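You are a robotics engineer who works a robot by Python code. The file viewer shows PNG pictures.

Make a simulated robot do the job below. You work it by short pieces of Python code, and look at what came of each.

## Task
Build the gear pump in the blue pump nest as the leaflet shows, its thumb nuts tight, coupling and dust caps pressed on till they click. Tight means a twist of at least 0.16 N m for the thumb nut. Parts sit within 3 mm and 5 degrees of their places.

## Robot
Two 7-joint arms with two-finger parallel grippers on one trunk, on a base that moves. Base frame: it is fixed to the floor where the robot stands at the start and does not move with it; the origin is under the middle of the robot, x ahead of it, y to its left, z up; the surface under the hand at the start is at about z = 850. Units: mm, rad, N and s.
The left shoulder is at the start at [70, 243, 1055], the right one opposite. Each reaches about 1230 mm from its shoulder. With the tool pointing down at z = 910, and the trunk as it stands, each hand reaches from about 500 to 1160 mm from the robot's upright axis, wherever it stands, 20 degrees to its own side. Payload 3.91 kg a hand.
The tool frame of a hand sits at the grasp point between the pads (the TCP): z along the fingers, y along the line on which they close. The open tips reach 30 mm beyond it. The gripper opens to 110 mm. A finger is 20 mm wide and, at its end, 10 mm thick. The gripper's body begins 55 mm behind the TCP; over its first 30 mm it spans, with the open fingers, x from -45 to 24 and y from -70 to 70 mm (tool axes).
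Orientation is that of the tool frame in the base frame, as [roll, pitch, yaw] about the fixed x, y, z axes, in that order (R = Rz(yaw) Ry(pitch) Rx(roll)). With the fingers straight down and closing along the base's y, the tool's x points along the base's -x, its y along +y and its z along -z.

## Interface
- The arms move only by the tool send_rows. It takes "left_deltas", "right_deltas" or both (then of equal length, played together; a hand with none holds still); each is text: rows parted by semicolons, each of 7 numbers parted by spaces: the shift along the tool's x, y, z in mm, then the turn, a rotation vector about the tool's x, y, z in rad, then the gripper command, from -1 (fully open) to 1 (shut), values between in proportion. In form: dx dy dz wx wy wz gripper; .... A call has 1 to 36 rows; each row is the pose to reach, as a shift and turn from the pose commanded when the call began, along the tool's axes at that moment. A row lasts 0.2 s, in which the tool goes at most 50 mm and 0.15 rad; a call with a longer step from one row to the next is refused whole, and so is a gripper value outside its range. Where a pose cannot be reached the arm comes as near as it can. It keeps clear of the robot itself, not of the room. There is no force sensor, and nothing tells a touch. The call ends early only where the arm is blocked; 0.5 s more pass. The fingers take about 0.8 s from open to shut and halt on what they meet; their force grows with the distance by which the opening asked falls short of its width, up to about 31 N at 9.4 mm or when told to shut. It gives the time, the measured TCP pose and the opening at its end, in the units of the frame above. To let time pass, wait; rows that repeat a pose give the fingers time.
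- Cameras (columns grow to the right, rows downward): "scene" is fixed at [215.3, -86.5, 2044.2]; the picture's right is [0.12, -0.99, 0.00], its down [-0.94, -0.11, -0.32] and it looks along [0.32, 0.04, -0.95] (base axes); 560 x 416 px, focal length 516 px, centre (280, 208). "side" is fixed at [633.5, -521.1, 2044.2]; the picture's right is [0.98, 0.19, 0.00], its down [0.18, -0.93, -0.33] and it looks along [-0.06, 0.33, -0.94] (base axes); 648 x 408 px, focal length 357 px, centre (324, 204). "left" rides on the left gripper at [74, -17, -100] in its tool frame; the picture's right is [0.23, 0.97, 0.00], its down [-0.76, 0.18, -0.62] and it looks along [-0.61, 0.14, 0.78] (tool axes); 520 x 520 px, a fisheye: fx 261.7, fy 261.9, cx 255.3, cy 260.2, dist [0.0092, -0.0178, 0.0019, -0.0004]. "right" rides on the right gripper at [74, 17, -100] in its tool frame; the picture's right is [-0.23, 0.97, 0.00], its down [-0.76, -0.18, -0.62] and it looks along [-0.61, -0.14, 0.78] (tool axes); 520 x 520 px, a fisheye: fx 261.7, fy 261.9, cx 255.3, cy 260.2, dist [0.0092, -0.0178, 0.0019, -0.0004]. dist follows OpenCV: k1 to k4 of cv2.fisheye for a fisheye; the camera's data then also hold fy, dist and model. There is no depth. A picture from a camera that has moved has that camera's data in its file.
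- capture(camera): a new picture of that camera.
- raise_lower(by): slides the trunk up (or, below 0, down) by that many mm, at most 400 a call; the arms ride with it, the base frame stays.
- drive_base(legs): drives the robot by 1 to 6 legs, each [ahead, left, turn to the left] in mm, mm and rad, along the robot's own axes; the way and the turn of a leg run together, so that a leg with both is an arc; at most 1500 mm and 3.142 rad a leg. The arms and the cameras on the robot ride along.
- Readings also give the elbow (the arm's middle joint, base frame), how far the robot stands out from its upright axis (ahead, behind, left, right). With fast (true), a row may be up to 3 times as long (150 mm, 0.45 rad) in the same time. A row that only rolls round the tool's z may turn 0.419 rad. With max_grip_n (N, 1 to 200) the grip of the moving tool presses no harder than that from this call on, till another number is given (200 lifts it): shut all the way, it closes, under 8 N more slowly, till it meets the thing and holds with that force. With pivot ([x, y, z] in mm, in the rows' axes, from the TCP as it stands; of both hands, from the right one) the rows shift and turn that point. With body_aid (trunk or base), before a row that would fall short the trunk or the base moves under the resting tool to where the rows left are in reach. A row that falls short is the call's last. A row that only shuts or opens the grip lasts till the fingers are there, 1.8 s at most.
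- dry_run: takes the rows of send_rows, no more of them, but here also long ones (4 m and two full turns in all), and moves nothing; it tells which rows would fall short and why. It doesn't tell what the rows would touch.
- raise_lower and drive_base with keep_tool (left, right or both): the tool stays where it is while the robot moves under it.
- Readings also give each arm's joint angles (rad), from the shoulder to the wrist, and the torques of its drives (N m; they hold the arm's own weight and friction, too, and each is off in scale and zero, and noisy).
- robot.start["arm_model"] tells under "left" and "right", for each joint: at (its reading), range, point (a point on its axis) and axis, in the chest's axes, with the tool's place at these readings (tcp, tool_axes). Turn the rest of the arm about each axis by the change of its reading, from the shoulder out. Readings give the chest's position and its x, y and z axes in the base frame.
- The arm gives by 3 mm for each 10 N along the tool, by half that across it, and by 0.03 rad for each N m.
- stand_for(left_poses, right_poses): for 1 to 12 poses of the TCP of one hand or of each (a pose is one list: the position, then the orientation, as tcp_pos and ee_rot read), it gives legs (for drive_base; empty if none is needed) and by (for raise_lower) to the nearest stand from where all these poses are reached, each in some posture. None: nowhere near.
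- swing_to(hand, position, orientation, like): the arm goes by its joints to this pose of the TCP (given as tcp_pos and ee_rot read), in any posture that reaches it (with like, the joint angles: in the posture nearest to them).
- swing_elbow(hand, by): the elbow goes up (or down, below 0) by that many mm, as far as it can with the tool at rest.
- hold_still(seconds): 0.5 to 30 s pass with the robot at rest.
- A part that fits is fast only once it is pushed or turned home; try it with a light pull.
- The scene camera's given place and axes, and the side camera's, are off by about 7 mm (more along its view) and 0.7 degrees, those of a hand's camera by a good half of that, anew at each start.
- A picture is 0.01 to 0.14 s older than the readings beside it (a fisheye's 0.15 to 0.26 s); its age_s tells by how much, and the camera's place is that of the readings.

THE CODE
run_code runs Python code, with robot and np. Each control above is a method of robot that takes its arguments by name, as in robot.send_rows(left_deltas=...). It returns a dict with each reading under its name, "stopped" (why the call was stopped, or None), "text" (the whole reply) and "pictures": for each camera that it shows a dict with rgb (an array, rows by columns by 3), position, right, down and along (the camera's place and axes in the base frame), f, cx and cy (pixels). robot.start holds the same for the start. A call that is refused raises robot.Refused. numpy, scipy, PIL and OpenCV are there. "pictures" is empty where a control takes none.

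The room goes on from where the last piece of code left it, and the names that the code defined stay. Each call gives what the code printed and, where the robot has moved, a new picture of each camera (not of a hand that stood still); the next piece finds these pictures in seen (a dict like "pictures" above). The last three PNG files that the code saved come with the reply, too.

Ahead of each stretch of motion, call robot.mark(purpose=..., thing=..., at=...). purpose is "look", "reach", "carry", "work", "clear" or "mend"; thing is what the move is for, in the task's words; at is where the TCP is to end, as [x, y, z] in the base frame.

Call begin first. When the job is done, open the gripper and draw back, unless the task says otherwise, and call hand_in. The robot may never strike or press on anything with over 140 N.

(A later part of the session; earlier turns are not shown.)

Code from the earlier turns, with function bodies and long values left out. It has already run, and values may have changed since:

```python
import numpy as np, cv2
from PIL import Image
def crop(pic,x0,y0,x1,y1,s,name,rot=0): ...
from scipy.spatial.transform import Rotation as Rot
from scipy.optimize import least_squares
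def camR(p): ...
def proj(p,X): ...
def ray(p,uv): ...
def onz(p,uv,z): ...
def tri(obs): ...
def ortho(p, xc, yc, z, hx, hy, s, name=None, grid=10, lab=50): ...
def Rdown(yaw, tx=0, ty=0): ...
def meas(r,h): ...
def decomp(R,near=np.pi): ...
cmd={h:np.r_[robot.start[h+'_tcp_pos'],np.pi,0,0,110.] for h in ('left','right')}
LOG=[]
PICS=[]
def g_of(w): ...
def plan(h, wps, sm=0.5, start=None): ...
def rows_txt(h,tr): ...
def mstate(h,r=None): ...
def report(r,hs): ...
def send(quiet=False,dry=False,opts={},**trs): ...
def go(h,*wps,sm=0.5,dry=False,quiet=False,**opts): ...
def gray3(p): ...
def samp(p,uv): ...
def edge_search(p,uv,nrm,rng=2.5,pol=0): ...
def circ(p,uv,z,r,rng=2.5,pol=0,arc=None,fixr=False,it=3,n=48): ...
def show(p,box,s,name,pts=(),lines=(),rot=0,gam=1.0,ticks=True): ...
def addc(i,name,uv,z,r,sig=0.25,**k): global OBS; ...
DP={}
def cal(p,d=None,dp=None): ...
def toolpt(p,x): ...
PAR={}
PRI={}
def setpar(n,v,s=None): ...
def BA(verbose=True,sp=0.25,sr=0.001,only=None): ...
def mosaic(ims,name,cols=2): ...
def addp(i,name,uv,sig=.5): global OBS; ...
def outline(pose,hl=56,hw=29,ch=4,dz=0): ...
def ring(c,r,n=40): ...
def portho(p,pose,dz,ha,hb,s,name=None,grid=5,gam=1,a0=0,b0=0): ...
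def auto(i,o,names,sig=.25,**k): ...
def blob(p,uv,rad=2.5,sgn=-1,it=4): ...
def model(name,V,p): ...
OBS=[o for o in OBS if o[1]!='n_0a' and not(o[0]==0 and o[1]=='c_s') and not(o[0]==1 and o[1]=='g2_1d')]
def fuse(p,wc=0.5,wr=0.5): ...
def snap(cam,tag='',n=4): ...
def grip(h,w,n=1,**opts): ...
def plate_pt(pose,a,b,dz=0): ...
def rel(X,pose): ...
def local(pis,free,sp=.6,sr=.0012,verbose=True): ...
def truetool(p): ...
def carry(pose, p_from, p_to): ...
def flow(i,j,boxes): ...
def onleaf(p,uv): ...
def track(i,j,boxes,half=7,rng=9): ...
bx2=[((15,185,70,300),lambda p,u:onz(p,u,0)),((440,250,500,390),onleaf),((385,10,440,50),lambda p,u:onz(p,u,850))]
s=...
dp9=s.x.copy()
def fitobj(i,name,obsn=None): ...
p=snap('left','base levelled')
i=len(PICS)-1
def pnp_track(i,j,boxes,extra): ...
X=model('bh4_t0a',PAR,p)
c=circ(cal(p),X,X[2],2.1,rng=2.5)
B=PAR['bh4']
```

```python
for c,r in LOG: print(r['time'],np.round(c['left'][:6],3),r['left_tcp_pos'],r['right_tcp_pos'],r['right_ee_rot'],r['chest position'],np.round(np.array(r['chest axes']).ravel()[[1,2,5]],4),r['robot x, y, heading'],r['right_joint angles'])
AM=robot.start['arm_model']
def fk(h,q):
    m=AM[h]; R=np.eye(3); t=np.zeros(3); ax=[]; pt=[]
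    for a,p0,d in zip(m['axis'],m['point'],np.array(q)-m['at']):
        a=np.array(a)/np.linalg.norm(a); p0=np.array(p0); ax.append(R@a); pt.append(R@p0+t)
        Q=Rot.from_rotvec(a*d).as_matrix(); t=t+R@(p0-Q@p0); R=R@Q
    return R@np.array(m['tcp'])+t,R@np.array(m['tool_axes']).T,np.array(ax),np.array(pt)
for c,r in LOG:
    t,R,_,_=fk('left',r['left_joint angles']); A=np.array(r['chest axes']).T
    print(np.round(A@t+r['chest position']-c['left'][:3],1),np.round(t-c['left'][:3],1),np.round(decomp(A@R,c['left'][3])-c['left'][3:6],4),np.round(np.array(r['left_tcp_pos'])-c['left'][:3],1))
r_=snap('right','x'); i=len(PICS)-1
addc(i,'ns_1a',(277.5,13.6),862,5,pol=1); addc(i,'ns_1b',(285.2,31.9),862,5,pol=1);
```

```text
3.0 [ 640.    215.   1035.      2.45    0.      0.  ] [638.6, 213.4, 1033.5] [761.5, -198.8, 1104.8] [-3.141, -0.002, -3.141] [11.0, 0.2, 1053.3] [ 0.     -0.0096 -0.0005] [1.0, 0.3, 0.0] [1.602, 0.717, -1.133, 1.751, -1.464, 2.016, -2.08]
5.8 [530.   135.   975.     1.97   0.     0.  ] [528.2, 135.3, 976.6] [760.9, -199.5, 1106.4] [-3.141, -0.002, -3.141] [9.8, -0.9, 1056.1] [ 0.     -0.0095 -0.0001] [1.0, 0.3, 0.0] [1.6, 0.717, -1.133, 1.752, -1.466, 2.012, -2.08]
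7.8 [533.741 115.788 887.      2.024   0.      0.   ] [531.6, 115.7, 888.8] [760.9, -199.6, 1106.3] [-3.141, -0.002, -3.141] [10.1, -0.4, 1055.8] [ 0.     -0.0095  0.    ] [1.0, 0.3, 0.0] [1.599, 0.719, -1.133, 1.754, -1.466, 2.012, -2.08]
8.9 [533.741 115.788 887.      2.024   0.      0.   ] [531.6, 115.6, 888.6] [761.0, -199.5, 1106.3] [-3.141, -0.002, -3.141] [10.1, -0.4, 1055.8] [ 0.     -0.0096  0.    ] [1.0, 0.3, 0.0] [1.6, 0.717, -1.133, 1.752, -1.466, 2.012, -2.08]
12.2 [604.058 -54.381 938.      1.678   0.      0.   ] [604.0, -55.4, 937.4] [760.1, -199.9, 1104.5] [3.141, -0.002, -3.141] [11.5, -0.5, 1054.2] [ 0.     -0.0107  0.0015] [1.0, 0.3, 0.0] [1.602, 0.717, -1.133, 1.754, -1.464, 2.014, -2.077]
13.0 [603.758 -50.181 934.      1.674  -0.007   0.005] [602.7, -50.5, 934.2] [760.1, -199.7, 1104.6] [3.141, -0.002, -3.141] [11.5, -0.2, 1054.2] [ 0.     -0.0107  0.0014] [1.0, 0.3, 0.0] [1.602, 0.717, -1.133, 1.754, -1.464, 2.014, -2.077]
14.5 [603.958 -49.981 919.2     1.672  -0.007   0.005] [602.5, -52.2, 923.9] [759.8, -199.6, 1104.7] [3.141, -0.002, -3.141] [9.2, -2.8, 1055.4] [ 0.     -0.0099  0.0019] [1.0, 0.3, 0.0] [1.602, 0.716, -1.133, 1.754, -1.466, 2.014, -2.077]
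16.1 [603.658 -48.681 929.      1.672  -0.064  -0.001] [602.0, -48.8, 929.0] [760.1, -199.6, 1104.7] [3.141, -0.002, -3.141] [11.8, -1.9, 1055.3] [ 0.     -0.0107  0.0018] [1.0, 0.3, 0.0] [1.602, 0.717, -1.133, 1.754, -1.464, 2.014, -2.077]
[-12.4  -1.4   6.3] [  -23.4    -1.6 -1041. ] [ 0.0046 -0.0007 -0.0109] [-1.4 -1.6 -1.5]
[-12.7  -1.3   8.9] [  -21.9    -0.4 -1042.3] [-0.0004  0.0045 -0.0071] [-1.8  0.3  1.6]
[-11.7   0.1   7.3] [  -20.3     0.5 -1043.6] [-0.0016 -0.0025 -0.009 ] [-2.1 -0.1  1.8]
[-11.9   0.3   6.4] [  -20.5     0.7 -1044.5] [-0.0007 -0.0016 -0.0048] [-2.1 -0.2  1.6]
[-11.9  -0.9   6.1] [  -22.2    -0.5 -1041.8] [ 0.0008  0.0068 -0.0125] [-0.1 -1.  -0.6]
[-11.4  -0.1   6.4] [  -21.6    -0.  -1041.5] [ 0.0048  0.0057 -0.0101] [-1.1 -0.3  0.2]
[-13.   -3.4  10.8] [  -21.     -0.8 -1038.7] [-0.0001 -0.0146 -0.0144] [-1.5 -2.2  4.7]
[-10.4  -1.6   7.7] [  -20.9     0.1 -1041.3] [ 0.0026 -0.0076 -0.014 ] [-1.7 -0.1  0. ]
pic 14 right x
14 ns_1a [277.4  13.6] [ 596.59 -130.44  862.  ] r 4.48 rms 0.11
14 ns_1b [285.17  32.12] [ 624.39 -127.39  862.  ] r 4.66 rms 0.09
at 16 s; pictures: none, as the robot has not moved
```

```python
def plate_now(name,prev,pprev,tag,ref=8,stud=True):
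    p=snap('left',tag); i=len(PICS)-1
    for k in ('ns_0a','ns_0b'): X=model(k,PAR,p); addc(i,k,X,X[2],5,pol=1,rng=4)
    pnp_track(ref,i,bx2,['ns_0a','ns_0b'])
    setpar(name,carry(PAR[prev],pprev,p),[3,3,3,.03,.1,.03])
    auto(i,name,['d0','b0','b1','d1'],rng=3); fitobj(i,name)
    X=model(name+'_t0a',PAR,p); c=circ(cal(p),X,X[2],2.1,rng=3); addp(i,name+'_t0a',c['uv'],.4)
    fitobj(i,name); B=PAR[name]
    for a,b_ in ((-57,0),(57,0),(0,0)): print((a,b_),np.round(rel(plate_pt(B,a,b_,-24),PAR['n']),2))
    print('true-cmd',np.round(truetool(p)[0]-cmd['left'][:3],2),np.round(decomp(truetool(p)[1],cmd['left'][3])-cmd['left'][3:6],4))
    show(p,(200,50,370,240),6,'a.png',gam=.7,pts=[c['uv']]); return p
go('left',dict(dx=-.1,dy=-2.3,dtx=.008,dyaw=.002,t=.4),dict(dz=-3.5,v=12),sm=.2)
p15=plate_now('bh5','bh4',PICS[13],'base in pocket')
```

```text
left t=17.4 meas [602.  -49.6 926.1] [ 1.6768 -0.0553 -0.0003] w 57.9 | m-c [-1.56  1.38  0.6 ] [0.0031 0.0007 0.0007]
   q [1.6, 0.478, -1.466, 2.072, 1.637, -1.607, 0.133] tau [30.93, -2.84, 22.85, -1.21, -0.15, -0.13, 0.29]
pic 15 left base in pocket
15 ns_0a [271.66  72.4 ] [580.91  21.2  861.96] r 4.84 rms 0.06
15 ns_0b [320.3   85.96] [608.64  24.25 861.96] r 4.98 rms 0.05
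dp [ 0.0599  0.6544 -0.8619  0.0026  0.0008 -0.0004] n 29 inl 32
15 bh5_d0 [290.3  151.41] [597.34  -6.6  910.51] r 4.08 rms 0.04
15 bh5_b0 [271.46 212.61] [600.61 -37.1  910.55] r 9.10 rms 0.06
15 bh5_b1 [256.43 260.62] [603.75 -67.51 910.58] r 9.05 rms 0.06
15 bh5_d1 [245.19 297.09] [607.02 -98.   910.61] r 3.89 rms 0.07
bh5 [602.161 -52.268 910.633   0.105  -0.001   0.006] [ 0.1  0.1 -0.2 -0.2  0.2  0.2 -0.1 -0.1 -0.   0.   0.   0.   0.   0. ]
bh5 [602.177 -52.303 910.566   0.105  -0.002   0.006] [ 0.1  0.1 -0.2 -0.3  0.2  0.2 -0.1 -0.  -0.   0.  -0.   0.   0.  -0.   0.   0. ]
(-57, 0) [-57.81  -0.75   4.85]
(57, 0) [56.18 -0.92  4.96]
(0, 0) [-0.81 -0.83  4.9 ]
true-cmd [-1.57  0.84 -0.12] [0.0023 0.0051 0.001 ]
at 17 s; pictures: scene, left, side, a.png
```

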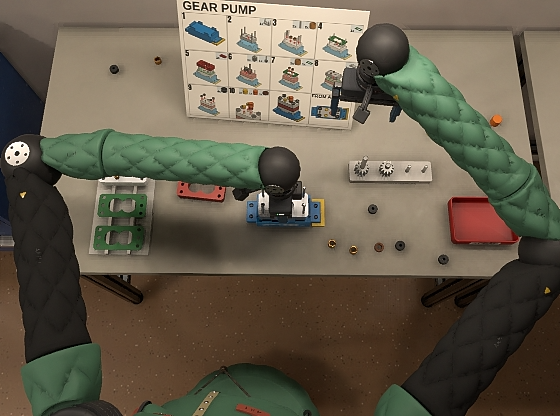

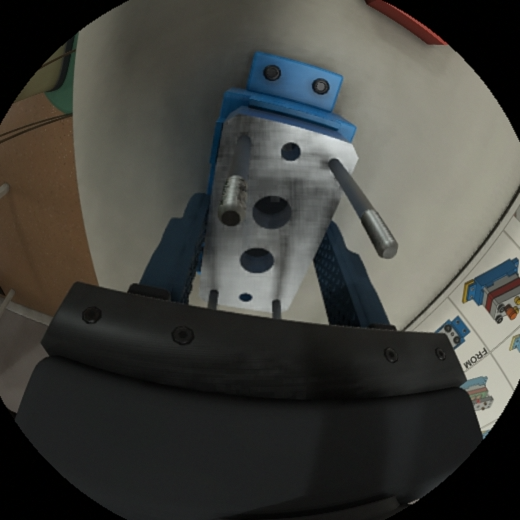

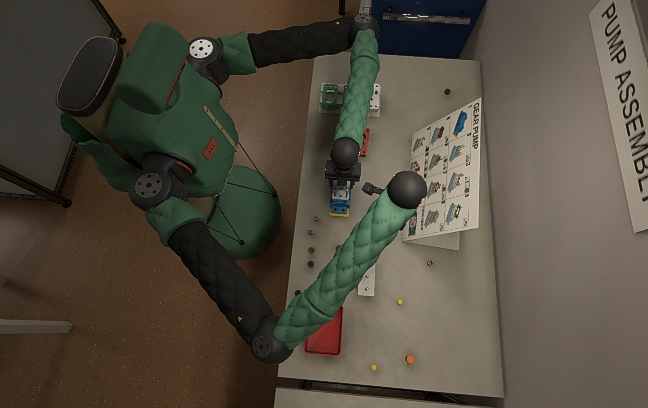

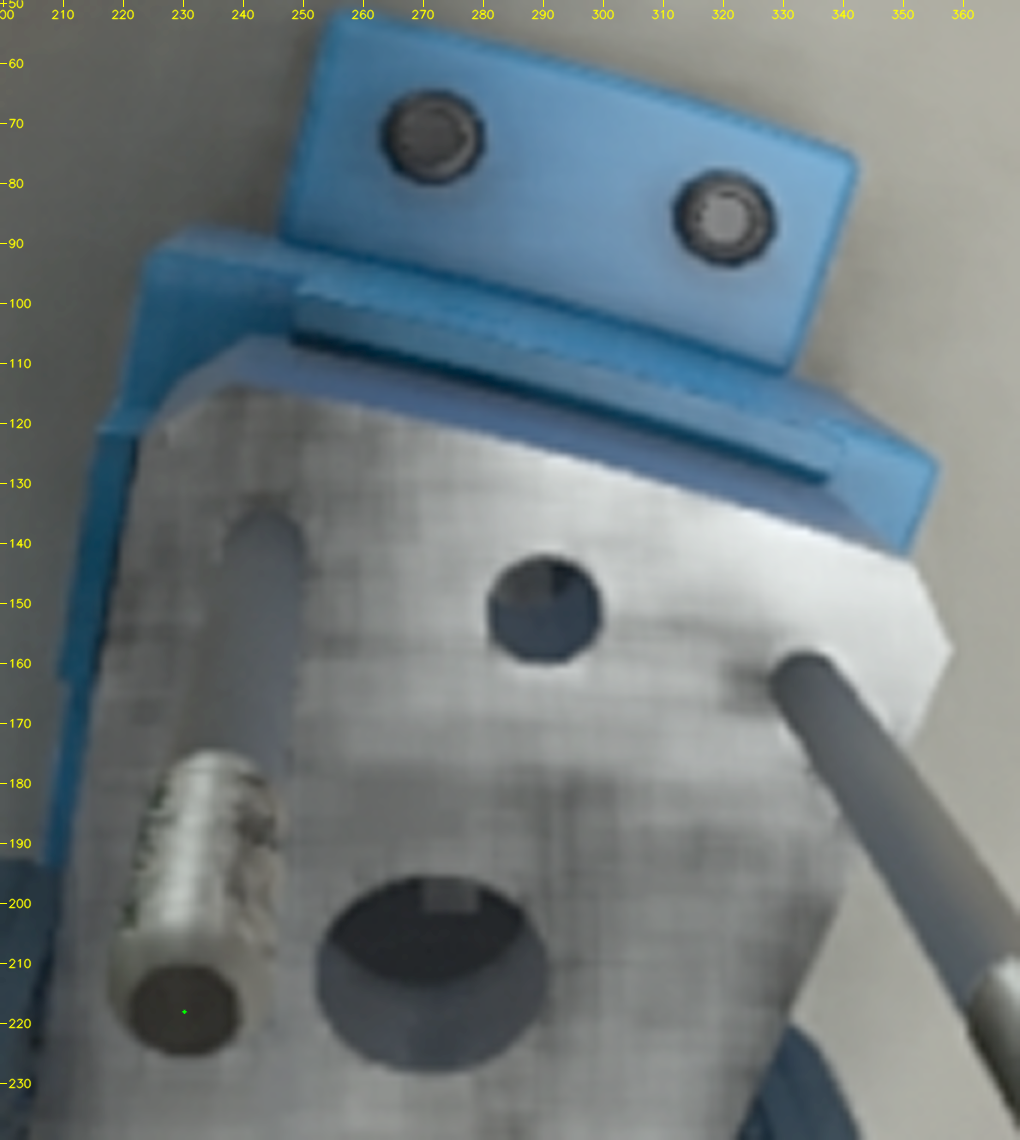

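```python
go('left',dict(dx=.7,dy=-1.0,dz=-5.8,v=12),sm=.2)
p16=plate_now('bh6','bh5',p15,'base seated')
```

```text
left t=18.6 meas [602.3 -52.2 922.1] [ 1.677  -0.0487 -0.0058] w 57.9 | m-c [-1.96 -0.22  2.4 ] [ 0.0033  0.0073 -0.0048]
   q [1.597, 0.475, -1.471, 2.07, 1.628, -1.607, 0.133] tau [30.17, -3.71, 19.9, -0.72, 0.11, 0.05, 0.15]
pic 16 left base seated
16 ns_0a [270.25  70.34] [580.93  20.72 861.96] r 4.90 rms 0.06
16 ns_0b [320.53  84.36] [608.9   23.76 861.96] r 5.02 rms 0.06
dp [ 0.3043  1.1588 -2.1879  0.0028  0.0042 -0.0005] n 23 inl 26
16 bh6_d0 [290.31 151.42] [598.62  -7.59 905.62] r 4.07 rms 0.04
16 bh6_b0 [271.46 212.62] [601.87 -38.09 905.53] r 9.09 rms 0.05
16 bh6_b1 [256.42 260.63] [605.   -68.51 905.43] r 9.03 rms 0.06
16 bh6_d1 [245.21 297.09] [608.28 -98.99 905.34] r 3.89 rms 0.07
bh6 [603.423 -53.256 905.559   0.105   0.004   0.005] [ 0.1  0.1 -0.2 -0.2  0.3  0.2 -0.1 -0.1 -0.   0.   0.   0.   0.   0. ]
bh6 [603.437 -53.286 905.5     0.105   0.003   0.005] [ 0.   0.1 -0.2 -0.2  0.3  0.2 -0.1 -0.  -0.   0.  -0.   0.   0.   0.   0.  -0. ]
(-57, 0) [-56.81   0.45   0.04]
(57, 0) [57.19  0.26 -0.36]
(0, 0) [ 0.19  0.35 -0.16]
true-cmd [-1.02  0.78  0.61] [0.0021 0.0093 0.0001]
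at 19 s; pictures: scene, left, side, a.png
```

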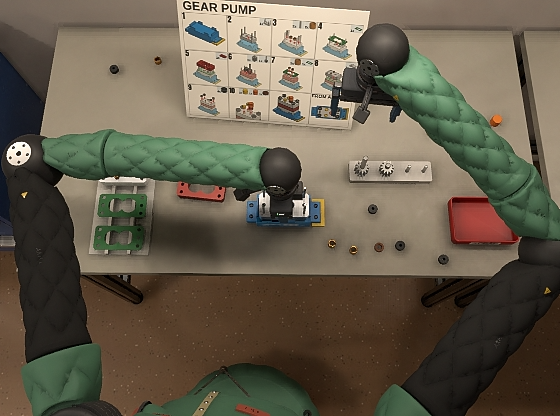

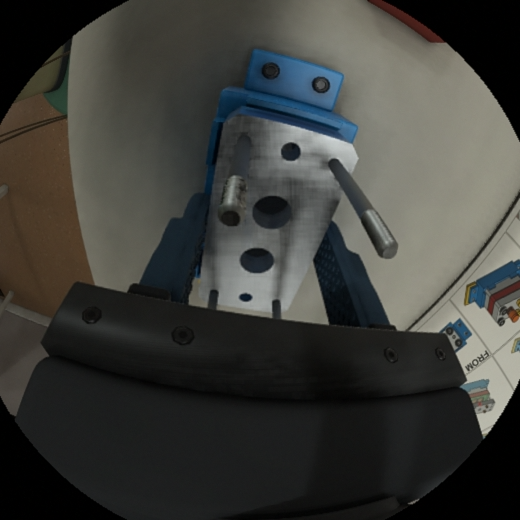

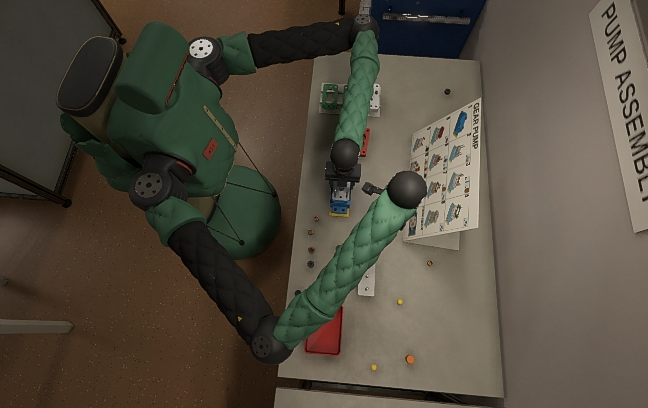

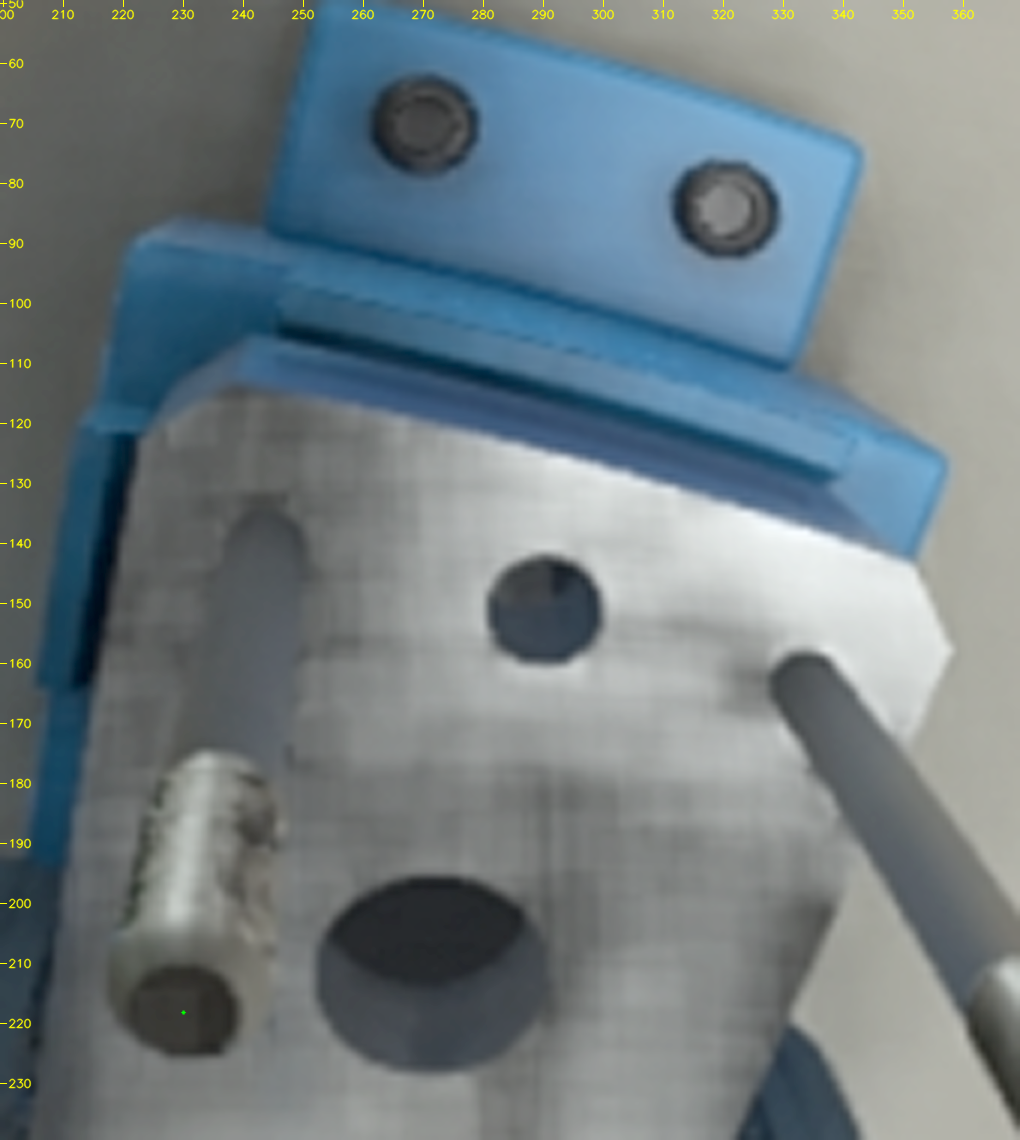

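```python
mosaic([show(PICS[0],(345,150,440,190),13,None),show(PICS[0],(320,198,455,270),9,None)],'a.png',1)
mosaic([show(PICS[1],(350,255,440,375),8,None),show(PICS[1],(290,208,330,305),10,None)],'b.png',2)
show(PICS[3],(105,100,245,190),10,'c.png');
```

```text
at 19 s; pictures: a.png, b.png, c.png
```

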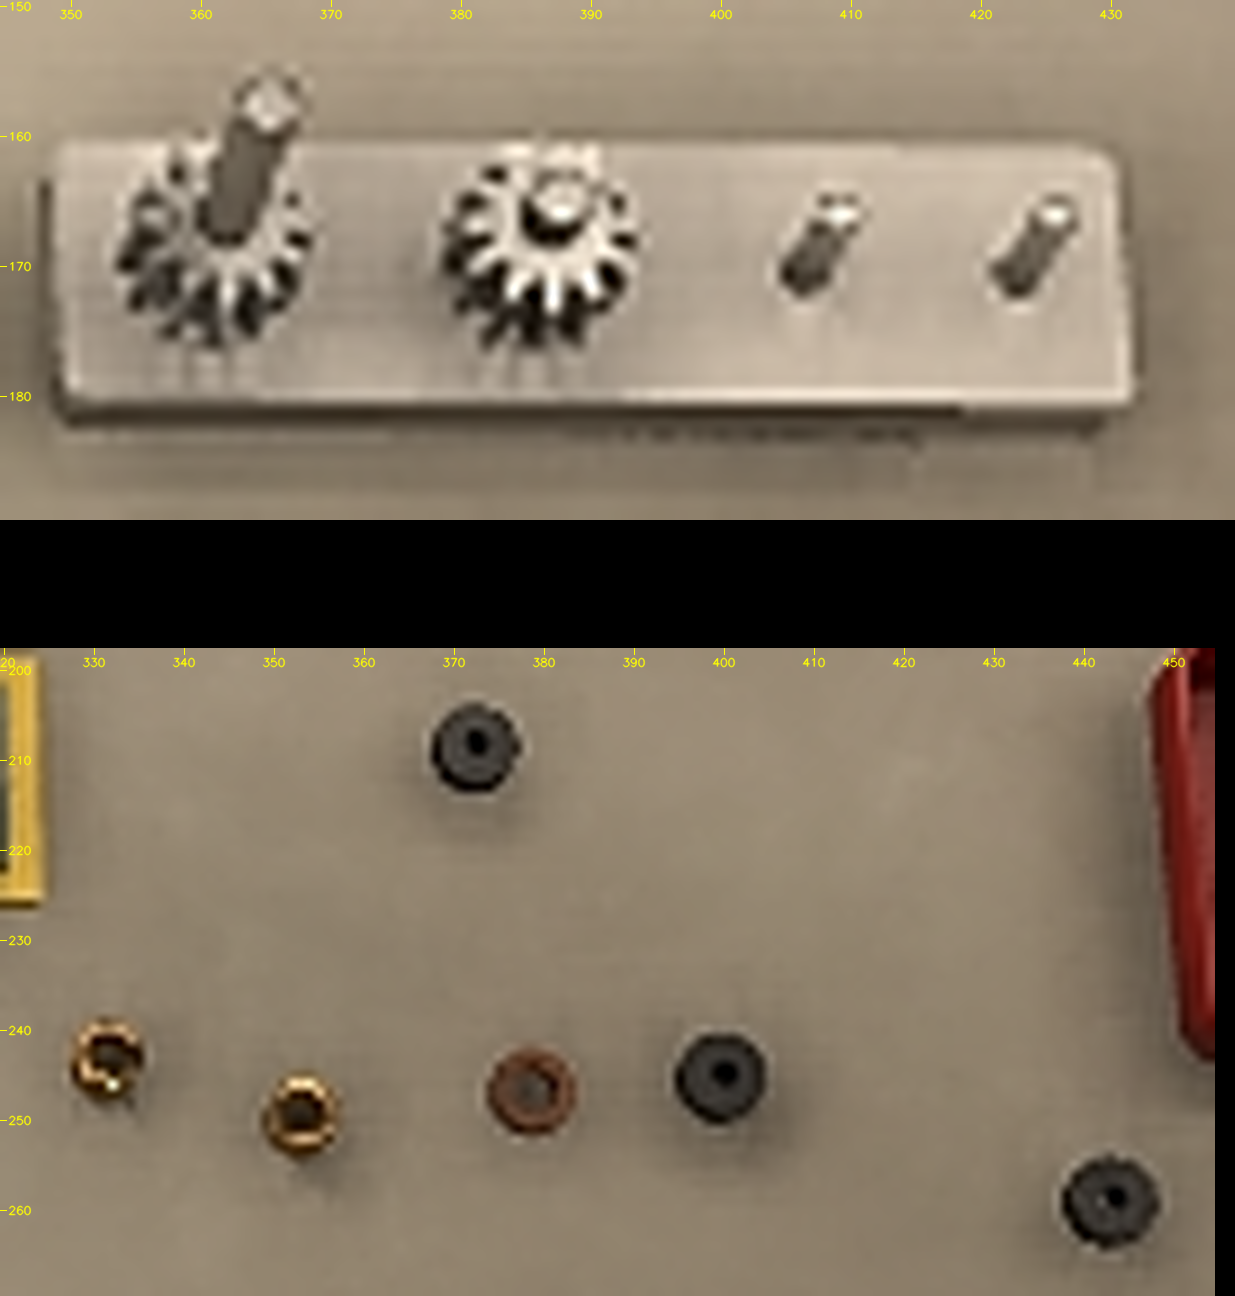

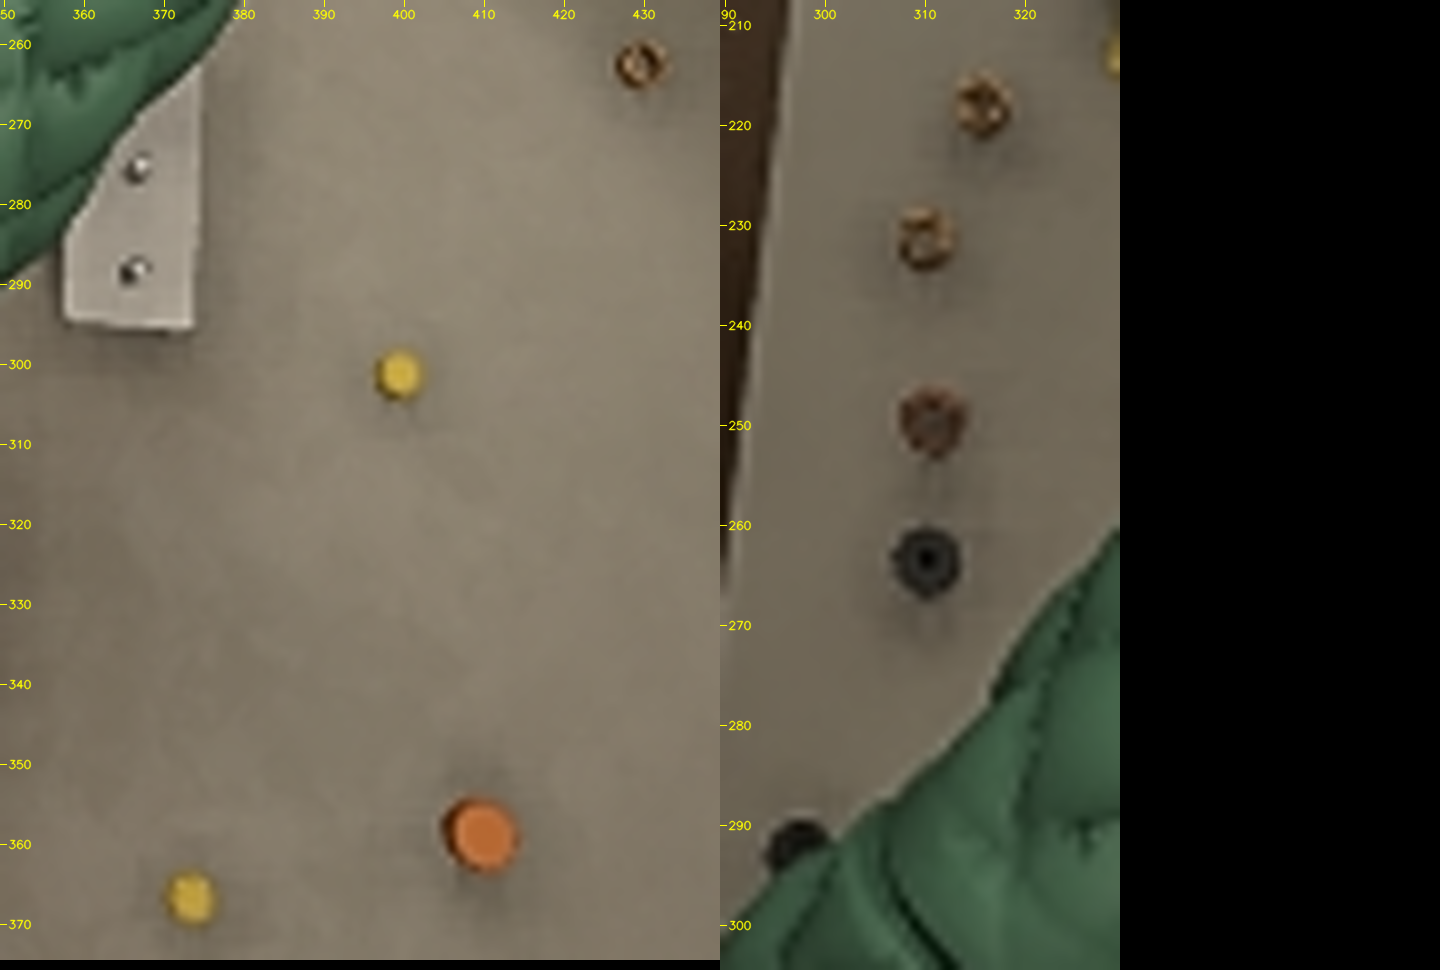

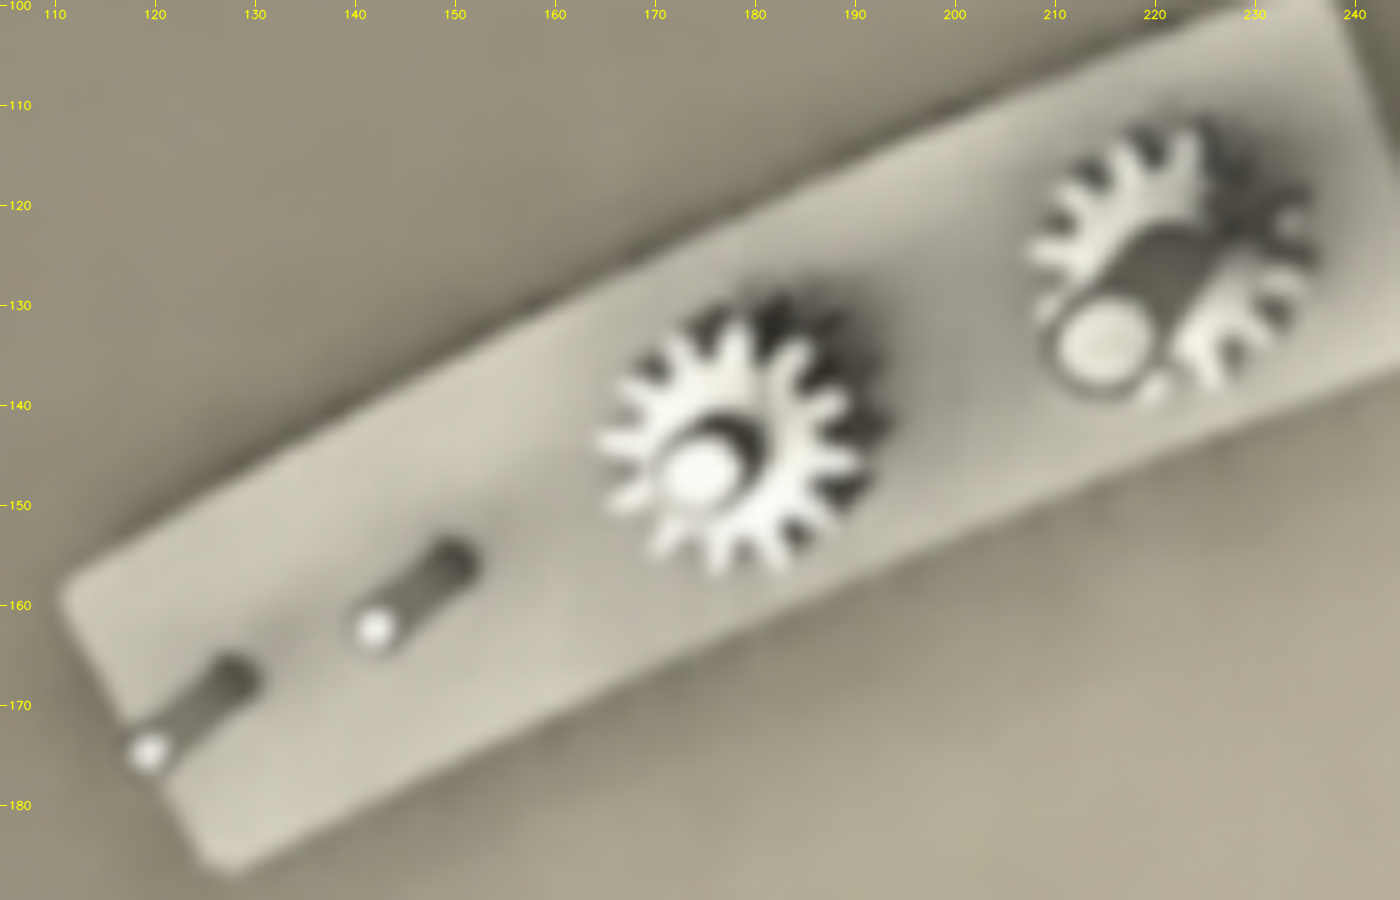

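```python
TMP=('bh','bh2','bh3','bh4','bh5','bh6')
OBS=[o for o in OBS if not(o[1].split('_')[0] in TMP[1:]) and o[0] not in (9,13,15,16,14)]
for k in TMP[1:]: PAR.pop(k,None); PRI.pop(k,None)
pts={'dw1':{0:(409.2,166),1:(367,275.2),3:(142.1,162.3)},'dw2':{0:(425.8,166),1:(367,288),3:(119.4,174.6)},
'idl':{0:(387.7,165),3:(174.6,146.7)},'drv':{0:(365.2,157.5),3:(215,133.6)},
'nut1':{0:(372.6,208.1),3:(176.3,65.8)},'nut2':{0:(400.1,244.8),1:(310.2,263.4),3:(113.7,36.3)},'nut3':{0:(443.5,258.5),3:(56.8,60.5)},
'seal':{0:(378.9,246.6),1:(310.8,249.8),3:(146.7,17)},'bu1':{0:(331.8,243),1:(315.7,218.1)},'bu2':{0:(353.3,249),1:(310.1,231.3)},
'bu3':{1:(429.7,262.3),3:(245.3,254.7)},'cap2':{1:(373.6,366.8),3:(55.6,234)},'cpl':{1:(410.2,359),3:(93.5,273.3)}}
for k,d in pts.items():
    X,e=tri([(cal(PICS[i]),uv) for i,uv in d.items()]); setpar(k,X,50)
    for i,uv in d.items(): addp(i,k,uv,.3)
for n_,uv in {'fing_1_-1':(160,226.6),'fing_-1_-1':(172,251.5),'fing_1_1':(345.7,186.2),'fing_-1_1':(347.6,215.5)}.items(): addp(3,n_,uv,.6)
import time; t0=time.time()
BA(sp=.7,sr=.002); print(time.time()-t0)
print('cap1',onz(cal(PICS[1]),(399.6,301.1),866),'bu4',onz(cal(PICS[2]),(219.3,217.8),864))
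print('dowel bases',tri([(cal(PICS[0]),(406.3,170.7)),(cal(PICS[3]),(149.8,155.8))]),tri([(cal(PICS[0]),(422.6,170.7)),(cal(PICS[3]),(127.8,167.5))]))
```

```text
cost 72.7 n 340
geo [45.959 19.517 15.316] +- [0.103 0.065 0.07 ]
fing [ 9.554  0.677 29.855] +- [0.113 0.306 0.487]
b [532.572 116.206 872.549   0.455] +- [0.428 0.462 1.098 0.002]
h [640.392 150.003 868.782  -0.001] +- [0.507 0.432 1.101 0.002]
g1 [493.014 322.189 864.877   0.105] +- [0.733 0.573 1.247 0.011]
g2 [572.284 330.602 865.044   0.108] +- [0.64  0.532 1.215 0.007]
c [651.847 339.053 885.086   0.105] +- [0.624 0.524 1.185 0.002]
nutL [942.696 433.931 864.223] +- [1.635 1.075 2.297]
stud [59.475] +- [0.297]
n [602.958 -53.018 881.601   0.107] +- [0.496 0.53  1.149 0.003]
ngeo [ 77.133  13.945 -19.695  62.927  34.618] +- [0.244 0.08  0.564 0.254 0.213]
bh [603.258 -57.015 923.047   0.111   0.008  -0.006] +- [0.498 0.591 1.133 0.003 0.003 0.003]
dw1 [ 739.52  -341.072  892.037] +- [1.025 1.167 2.123]
dw2 [ 744.007 -380.726  892.249] +- [1.087 1.272 2.069]
idl [ 733.98  -289.32   897.371] +- [1.039 1.217 2.987]
drv [ 727.218 -229.181  940.044] +- [0.902 0.857 3.012]
nut1 [ 633.765 -265.097  862.362] +- [0.827 0.949 2.192]
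nut2 [ 551.198 -334.103  861.586] +- [0.93  1.067 1.87 ]
nut3 [ 529.988 -435.427  860.531] +- [1.093 1.401 2.102]
seal [ 543.247 -286.32   852.383] +- [0.89  0.958 1.862]
bu1 [ 537.79  -175.413  858.328] +- [0.977 0.919 2.956]
bu2 [ 528.415 -226.097  861.234] +- [0.998 0.971 2.955]
bu3 [ 939.156 -254.917  861.425] +- [1.982 1.12  2.852]
cap2 [ 802.74  -603.984  857.701] +- [1.702 2.143 2.666]
cpl [ 906.811 -561.194  866.571] +- [1.978 1.985 2.64 ]
left [-5.5126 -3.1617  5.9701 -0.0021  0.0007  0.004 ] +- [0.5073 0.3371 0.8789 0.0017 0.0019 0.0015]
right [-1.9402  0.933  -2.3245 -0.0064  0.004   0.0044] +- [0.7209 0.6745 0.9199 0.0035 0.0033 0.0025]
scene [  1.5761  -0.5956 -13.0065  -0.003    0.0036  -0.0066] +- [4.5395 3.8908 2.6404 0.003  0.0039 0.0018]
side [ 0.7068 -2.6254 -0.6799 -0.0036 -0.0005  0.001 ] +- [4.5976 3.5505 4.2552 0.0034 0.0039 0.0017]
 pic 0 rms 0.10  []
 pic 1 rms 0.09  []
 pic 2 rms 0.16 [-0.241  -0.0223  0.029   0.      0.0005  0.0006] []
 pic 3 rms 0.21 [-0.5012  0.4671  0.0929  0.0009  0.0008 -0.0004] []
 pic 4 rms 0.17 [-0.2977  1.0863 -0.0981  0.0009  0.0003 -0.0004] []
 pic 5 rms 0.19 [-0.1852 -0.6638  0.1314  0.0004  0.0009 -0.0004] []
 pic 6 rms 0.20 [ 0.8647  0.9423 -0.2714 -0.0004 -0.0017 -0.0001] []
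 pic 7 rms 0.15 [-0.1195 -0.6757  0.1612 -0.0003  0.0003  0.0003] []
 pic 8 rms 0.04 [ 0.3893 -0.9532  0.0538 -0.0005 -0.0002 -0.0001] []
 pic 12 rms 0.02 [ 0.0589 -0.1275 -0.0226 -0.0003 -0.0001  0.0002] []
5.193822145462036
cap1 [ 855.25993294 -398.15959248  866.        ] bu4 [981.93744538 326.43187522 864.        ]
dowel bases (array([ 739.53721185, -341.07935676,  862.69833087]), [array([-0.1,  0.1]), array([-0.1,  0.1])]) (array([ 743.67100842, -380.544104  ,  863.84784874]), [array([-0.,  0.]), array([-0. ,  0.1])])
at 19 s; pictures: none, as the robot has not moved
```

```python
def tortho(p,axis,val,u,v,s,name=None,gam=.6,grid=5):
    # plane in the tool frame; axis 0: x=val, picture (y,z); axis 1: y=val, picture (x,z); axis 2: z=val, picture (y,x)
    W=int((u[1]-u[0])*s); H=int((v[1]-v[0])*s); jj,ii=np.meshgrid(np.arange(W),np.arange(H)); U=u[0]+(jj+.5)/s; V=v[0]+(ii+.5)/s; C=np.full(U.shape,float(val))
    X=np.stack({0:[C,U,V],1:[U,C,V],2:[V,U,C]}[axis],-1)
    uv=proj(cal(p,None,np.zeros(6)),toolpt(p,X)).astype(np.float32); im=cv2.remap(p['rgb'],uv[...,0],uv[...,1],cv2.INTER_CUBIC); im=(255*(im/255.)**gam).astype(np.uint8)
    ov=im.copy(); A=np.arange(np.ceil(u[0]/grid)*grid,u[1],grid); B=np.arange(np.ceil(v[0]/grid)*grid,v[1],grid)
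    for a in A: j=int(round((a-u[0])*s-.5)); cv2.line(ov,(j,0),(j,H),(0,255,255) if a else (255,0,255),1)
    for a in B: j=int(round((a-v[0])*s-.5)); cv2.line(ov,(0,j),(W,j),(0,255,255) if a else (255,0,255),1)
    im=cv2.addWeighted(im,.7,ov,.3,0)
    for a in A: cv2.putText(im,'%g'%a,(int((a-u[0])*s)-10,12),0,.4,(255,255,0),1,cv2.LINE_AA)
    for a in B: cv2.putText(im,'%g'%a,(2,int((a-v[0])*s)+4),0,.4,(255,255,0),1,cv2.LINE_AA)
    if name: Image.fromarray(im).save(name)
    return im
tortho(PICS[6],0,10,(-70,70),(-50,40),9,'a.png'); tortho(PICS[3],0,10,(-85,85),(-50,40),8,'b.png');
```

```text
at 19 s; pictures: a.png, b.png
```

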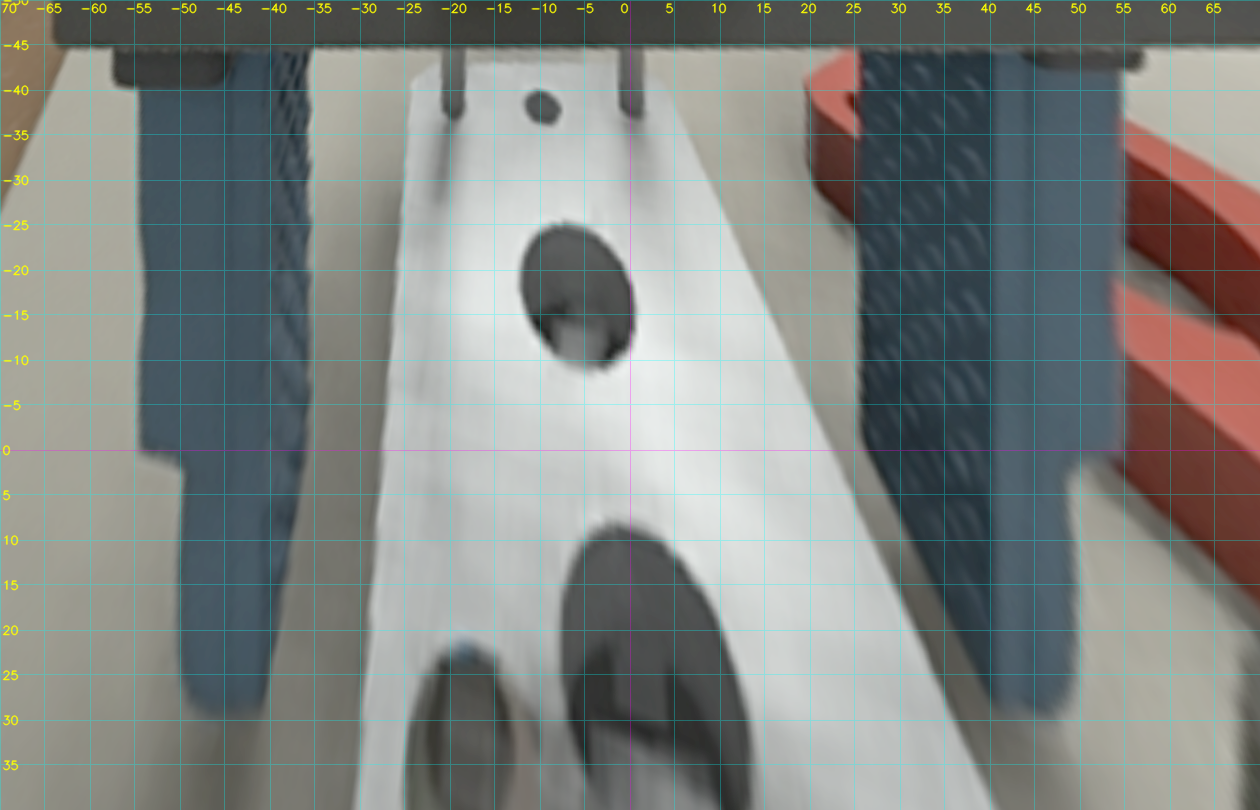

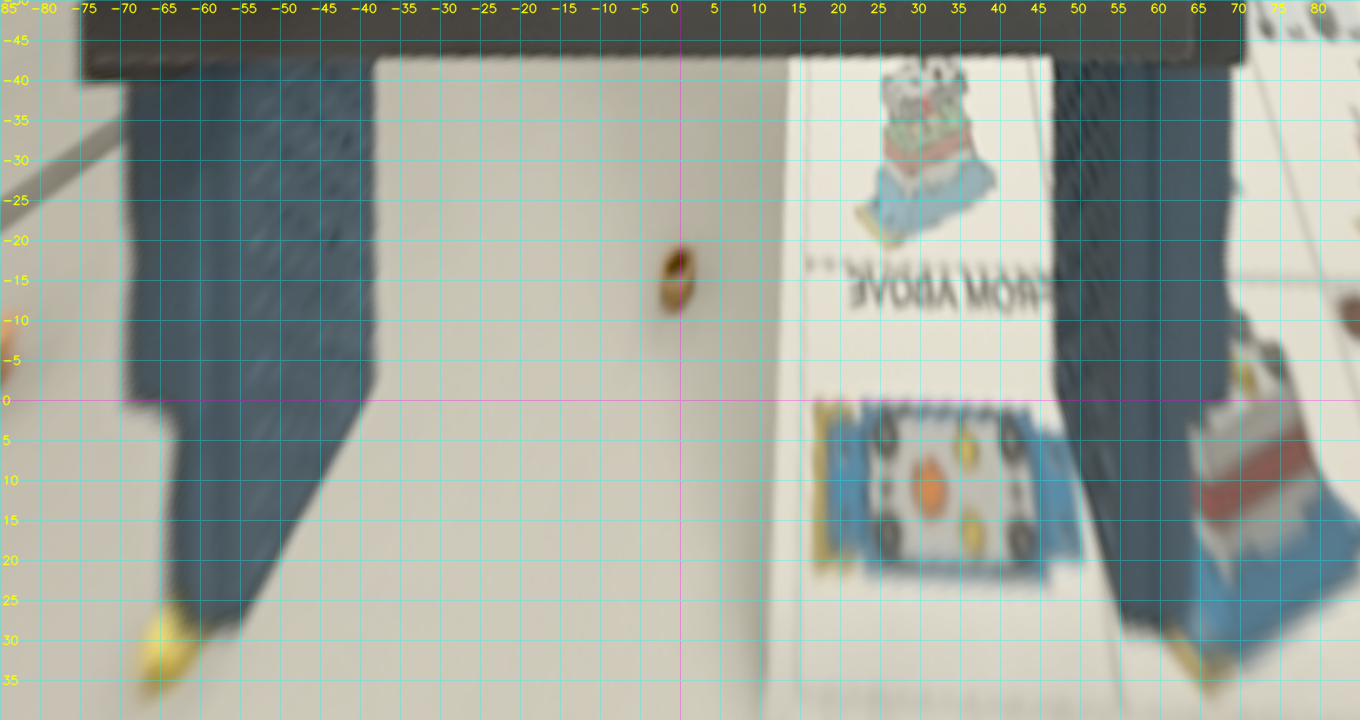

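```python
setpar('p',[603.44,-53.29,905.5,.105],[1.5,1.5,1,.01])
robot.mark(purpose='clear',thing='base plate',at=[603,-52,965])
grip('left',72)
d1=PAR['dw1']; g2=PAR['g2']
robot.mark(purpose='reach',thing='dowel pin',at=[d1[0],d1[1],910])
tl=plan('left',[dict(z=965,tx=0,ty=0,v=110),dict(x=596,y=60,z=975),dict(p=[g2[0]+1,g2[1],935],yaw=np.pi/2+g2[3],w=70)])
tr=plan('right',[dict(p=[d1[0],d1[1],975],yaw=np.pi+.11,w=28,v=120),dict(z=950,v=60)])
send(left=tl,right=tr)
pl=snap('left','above gasket 2'); pr=snap('right','above dowel 1')
q=cal(pr); show(pr,(100,20,420,340),4,'a.png',pts=[proj(q,PAR[k]) for k in ('dw1','dw2','idl','nut1')]);
q=cal(pl); show(pl,(0,0,520,340),2.6,'b.png',lines=[proj(q,outline(PAR[o],57,29,5)) for o in ('c','g1','g2')]);
```

```text
left t=19.4 meas [602.9 -52.1 921.3] [ 1.6768 -0.0546  0.0028] w 71.6 | m-c [-1.36 -0.12  1.6 ] [0.0031 0.0014 0.0038]
   q [1.593, 0.476, -1.47, 2.068, 1.632, -1.606, 0.129] tau [28.83, -2.7, 20.52, -0.18, 0.01, 0.07, 0.19]
left t=23.4 meas [570.1 327.  936.1] [1.673  0.0026 0.0039] w 70.8 | m-c [-3.18 -3.6   1.1 ] [-0.0059  0.0026  0.0039]
   q [1.573, 1.227, -1.403, 2.278, 1.676, -1.7, -0.412] tau [18.51, -2.23, 18.16, -1.15, 0.08, -0.09, 0.32]
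right t=23.4 meas [ 737.7 -341.8  954.2] [3.2492 0.0004 0.0021] w 28.5 | m-c [-1.82 -0.73  4.2 ] [-0.0024  0.0004  0.0021]
   q [1.597, 1.035, -1.426, 1.883, -1.511, 1.721, -2.396] tau [33.51, -0.52, 17.66, -1.87, -0.28, 0.01, 0.54]
pic 17 left above gasket 2
pic 18 right above dowel 1
at 23 s; pictures: scene, right, left, side, a.png, b.png
```

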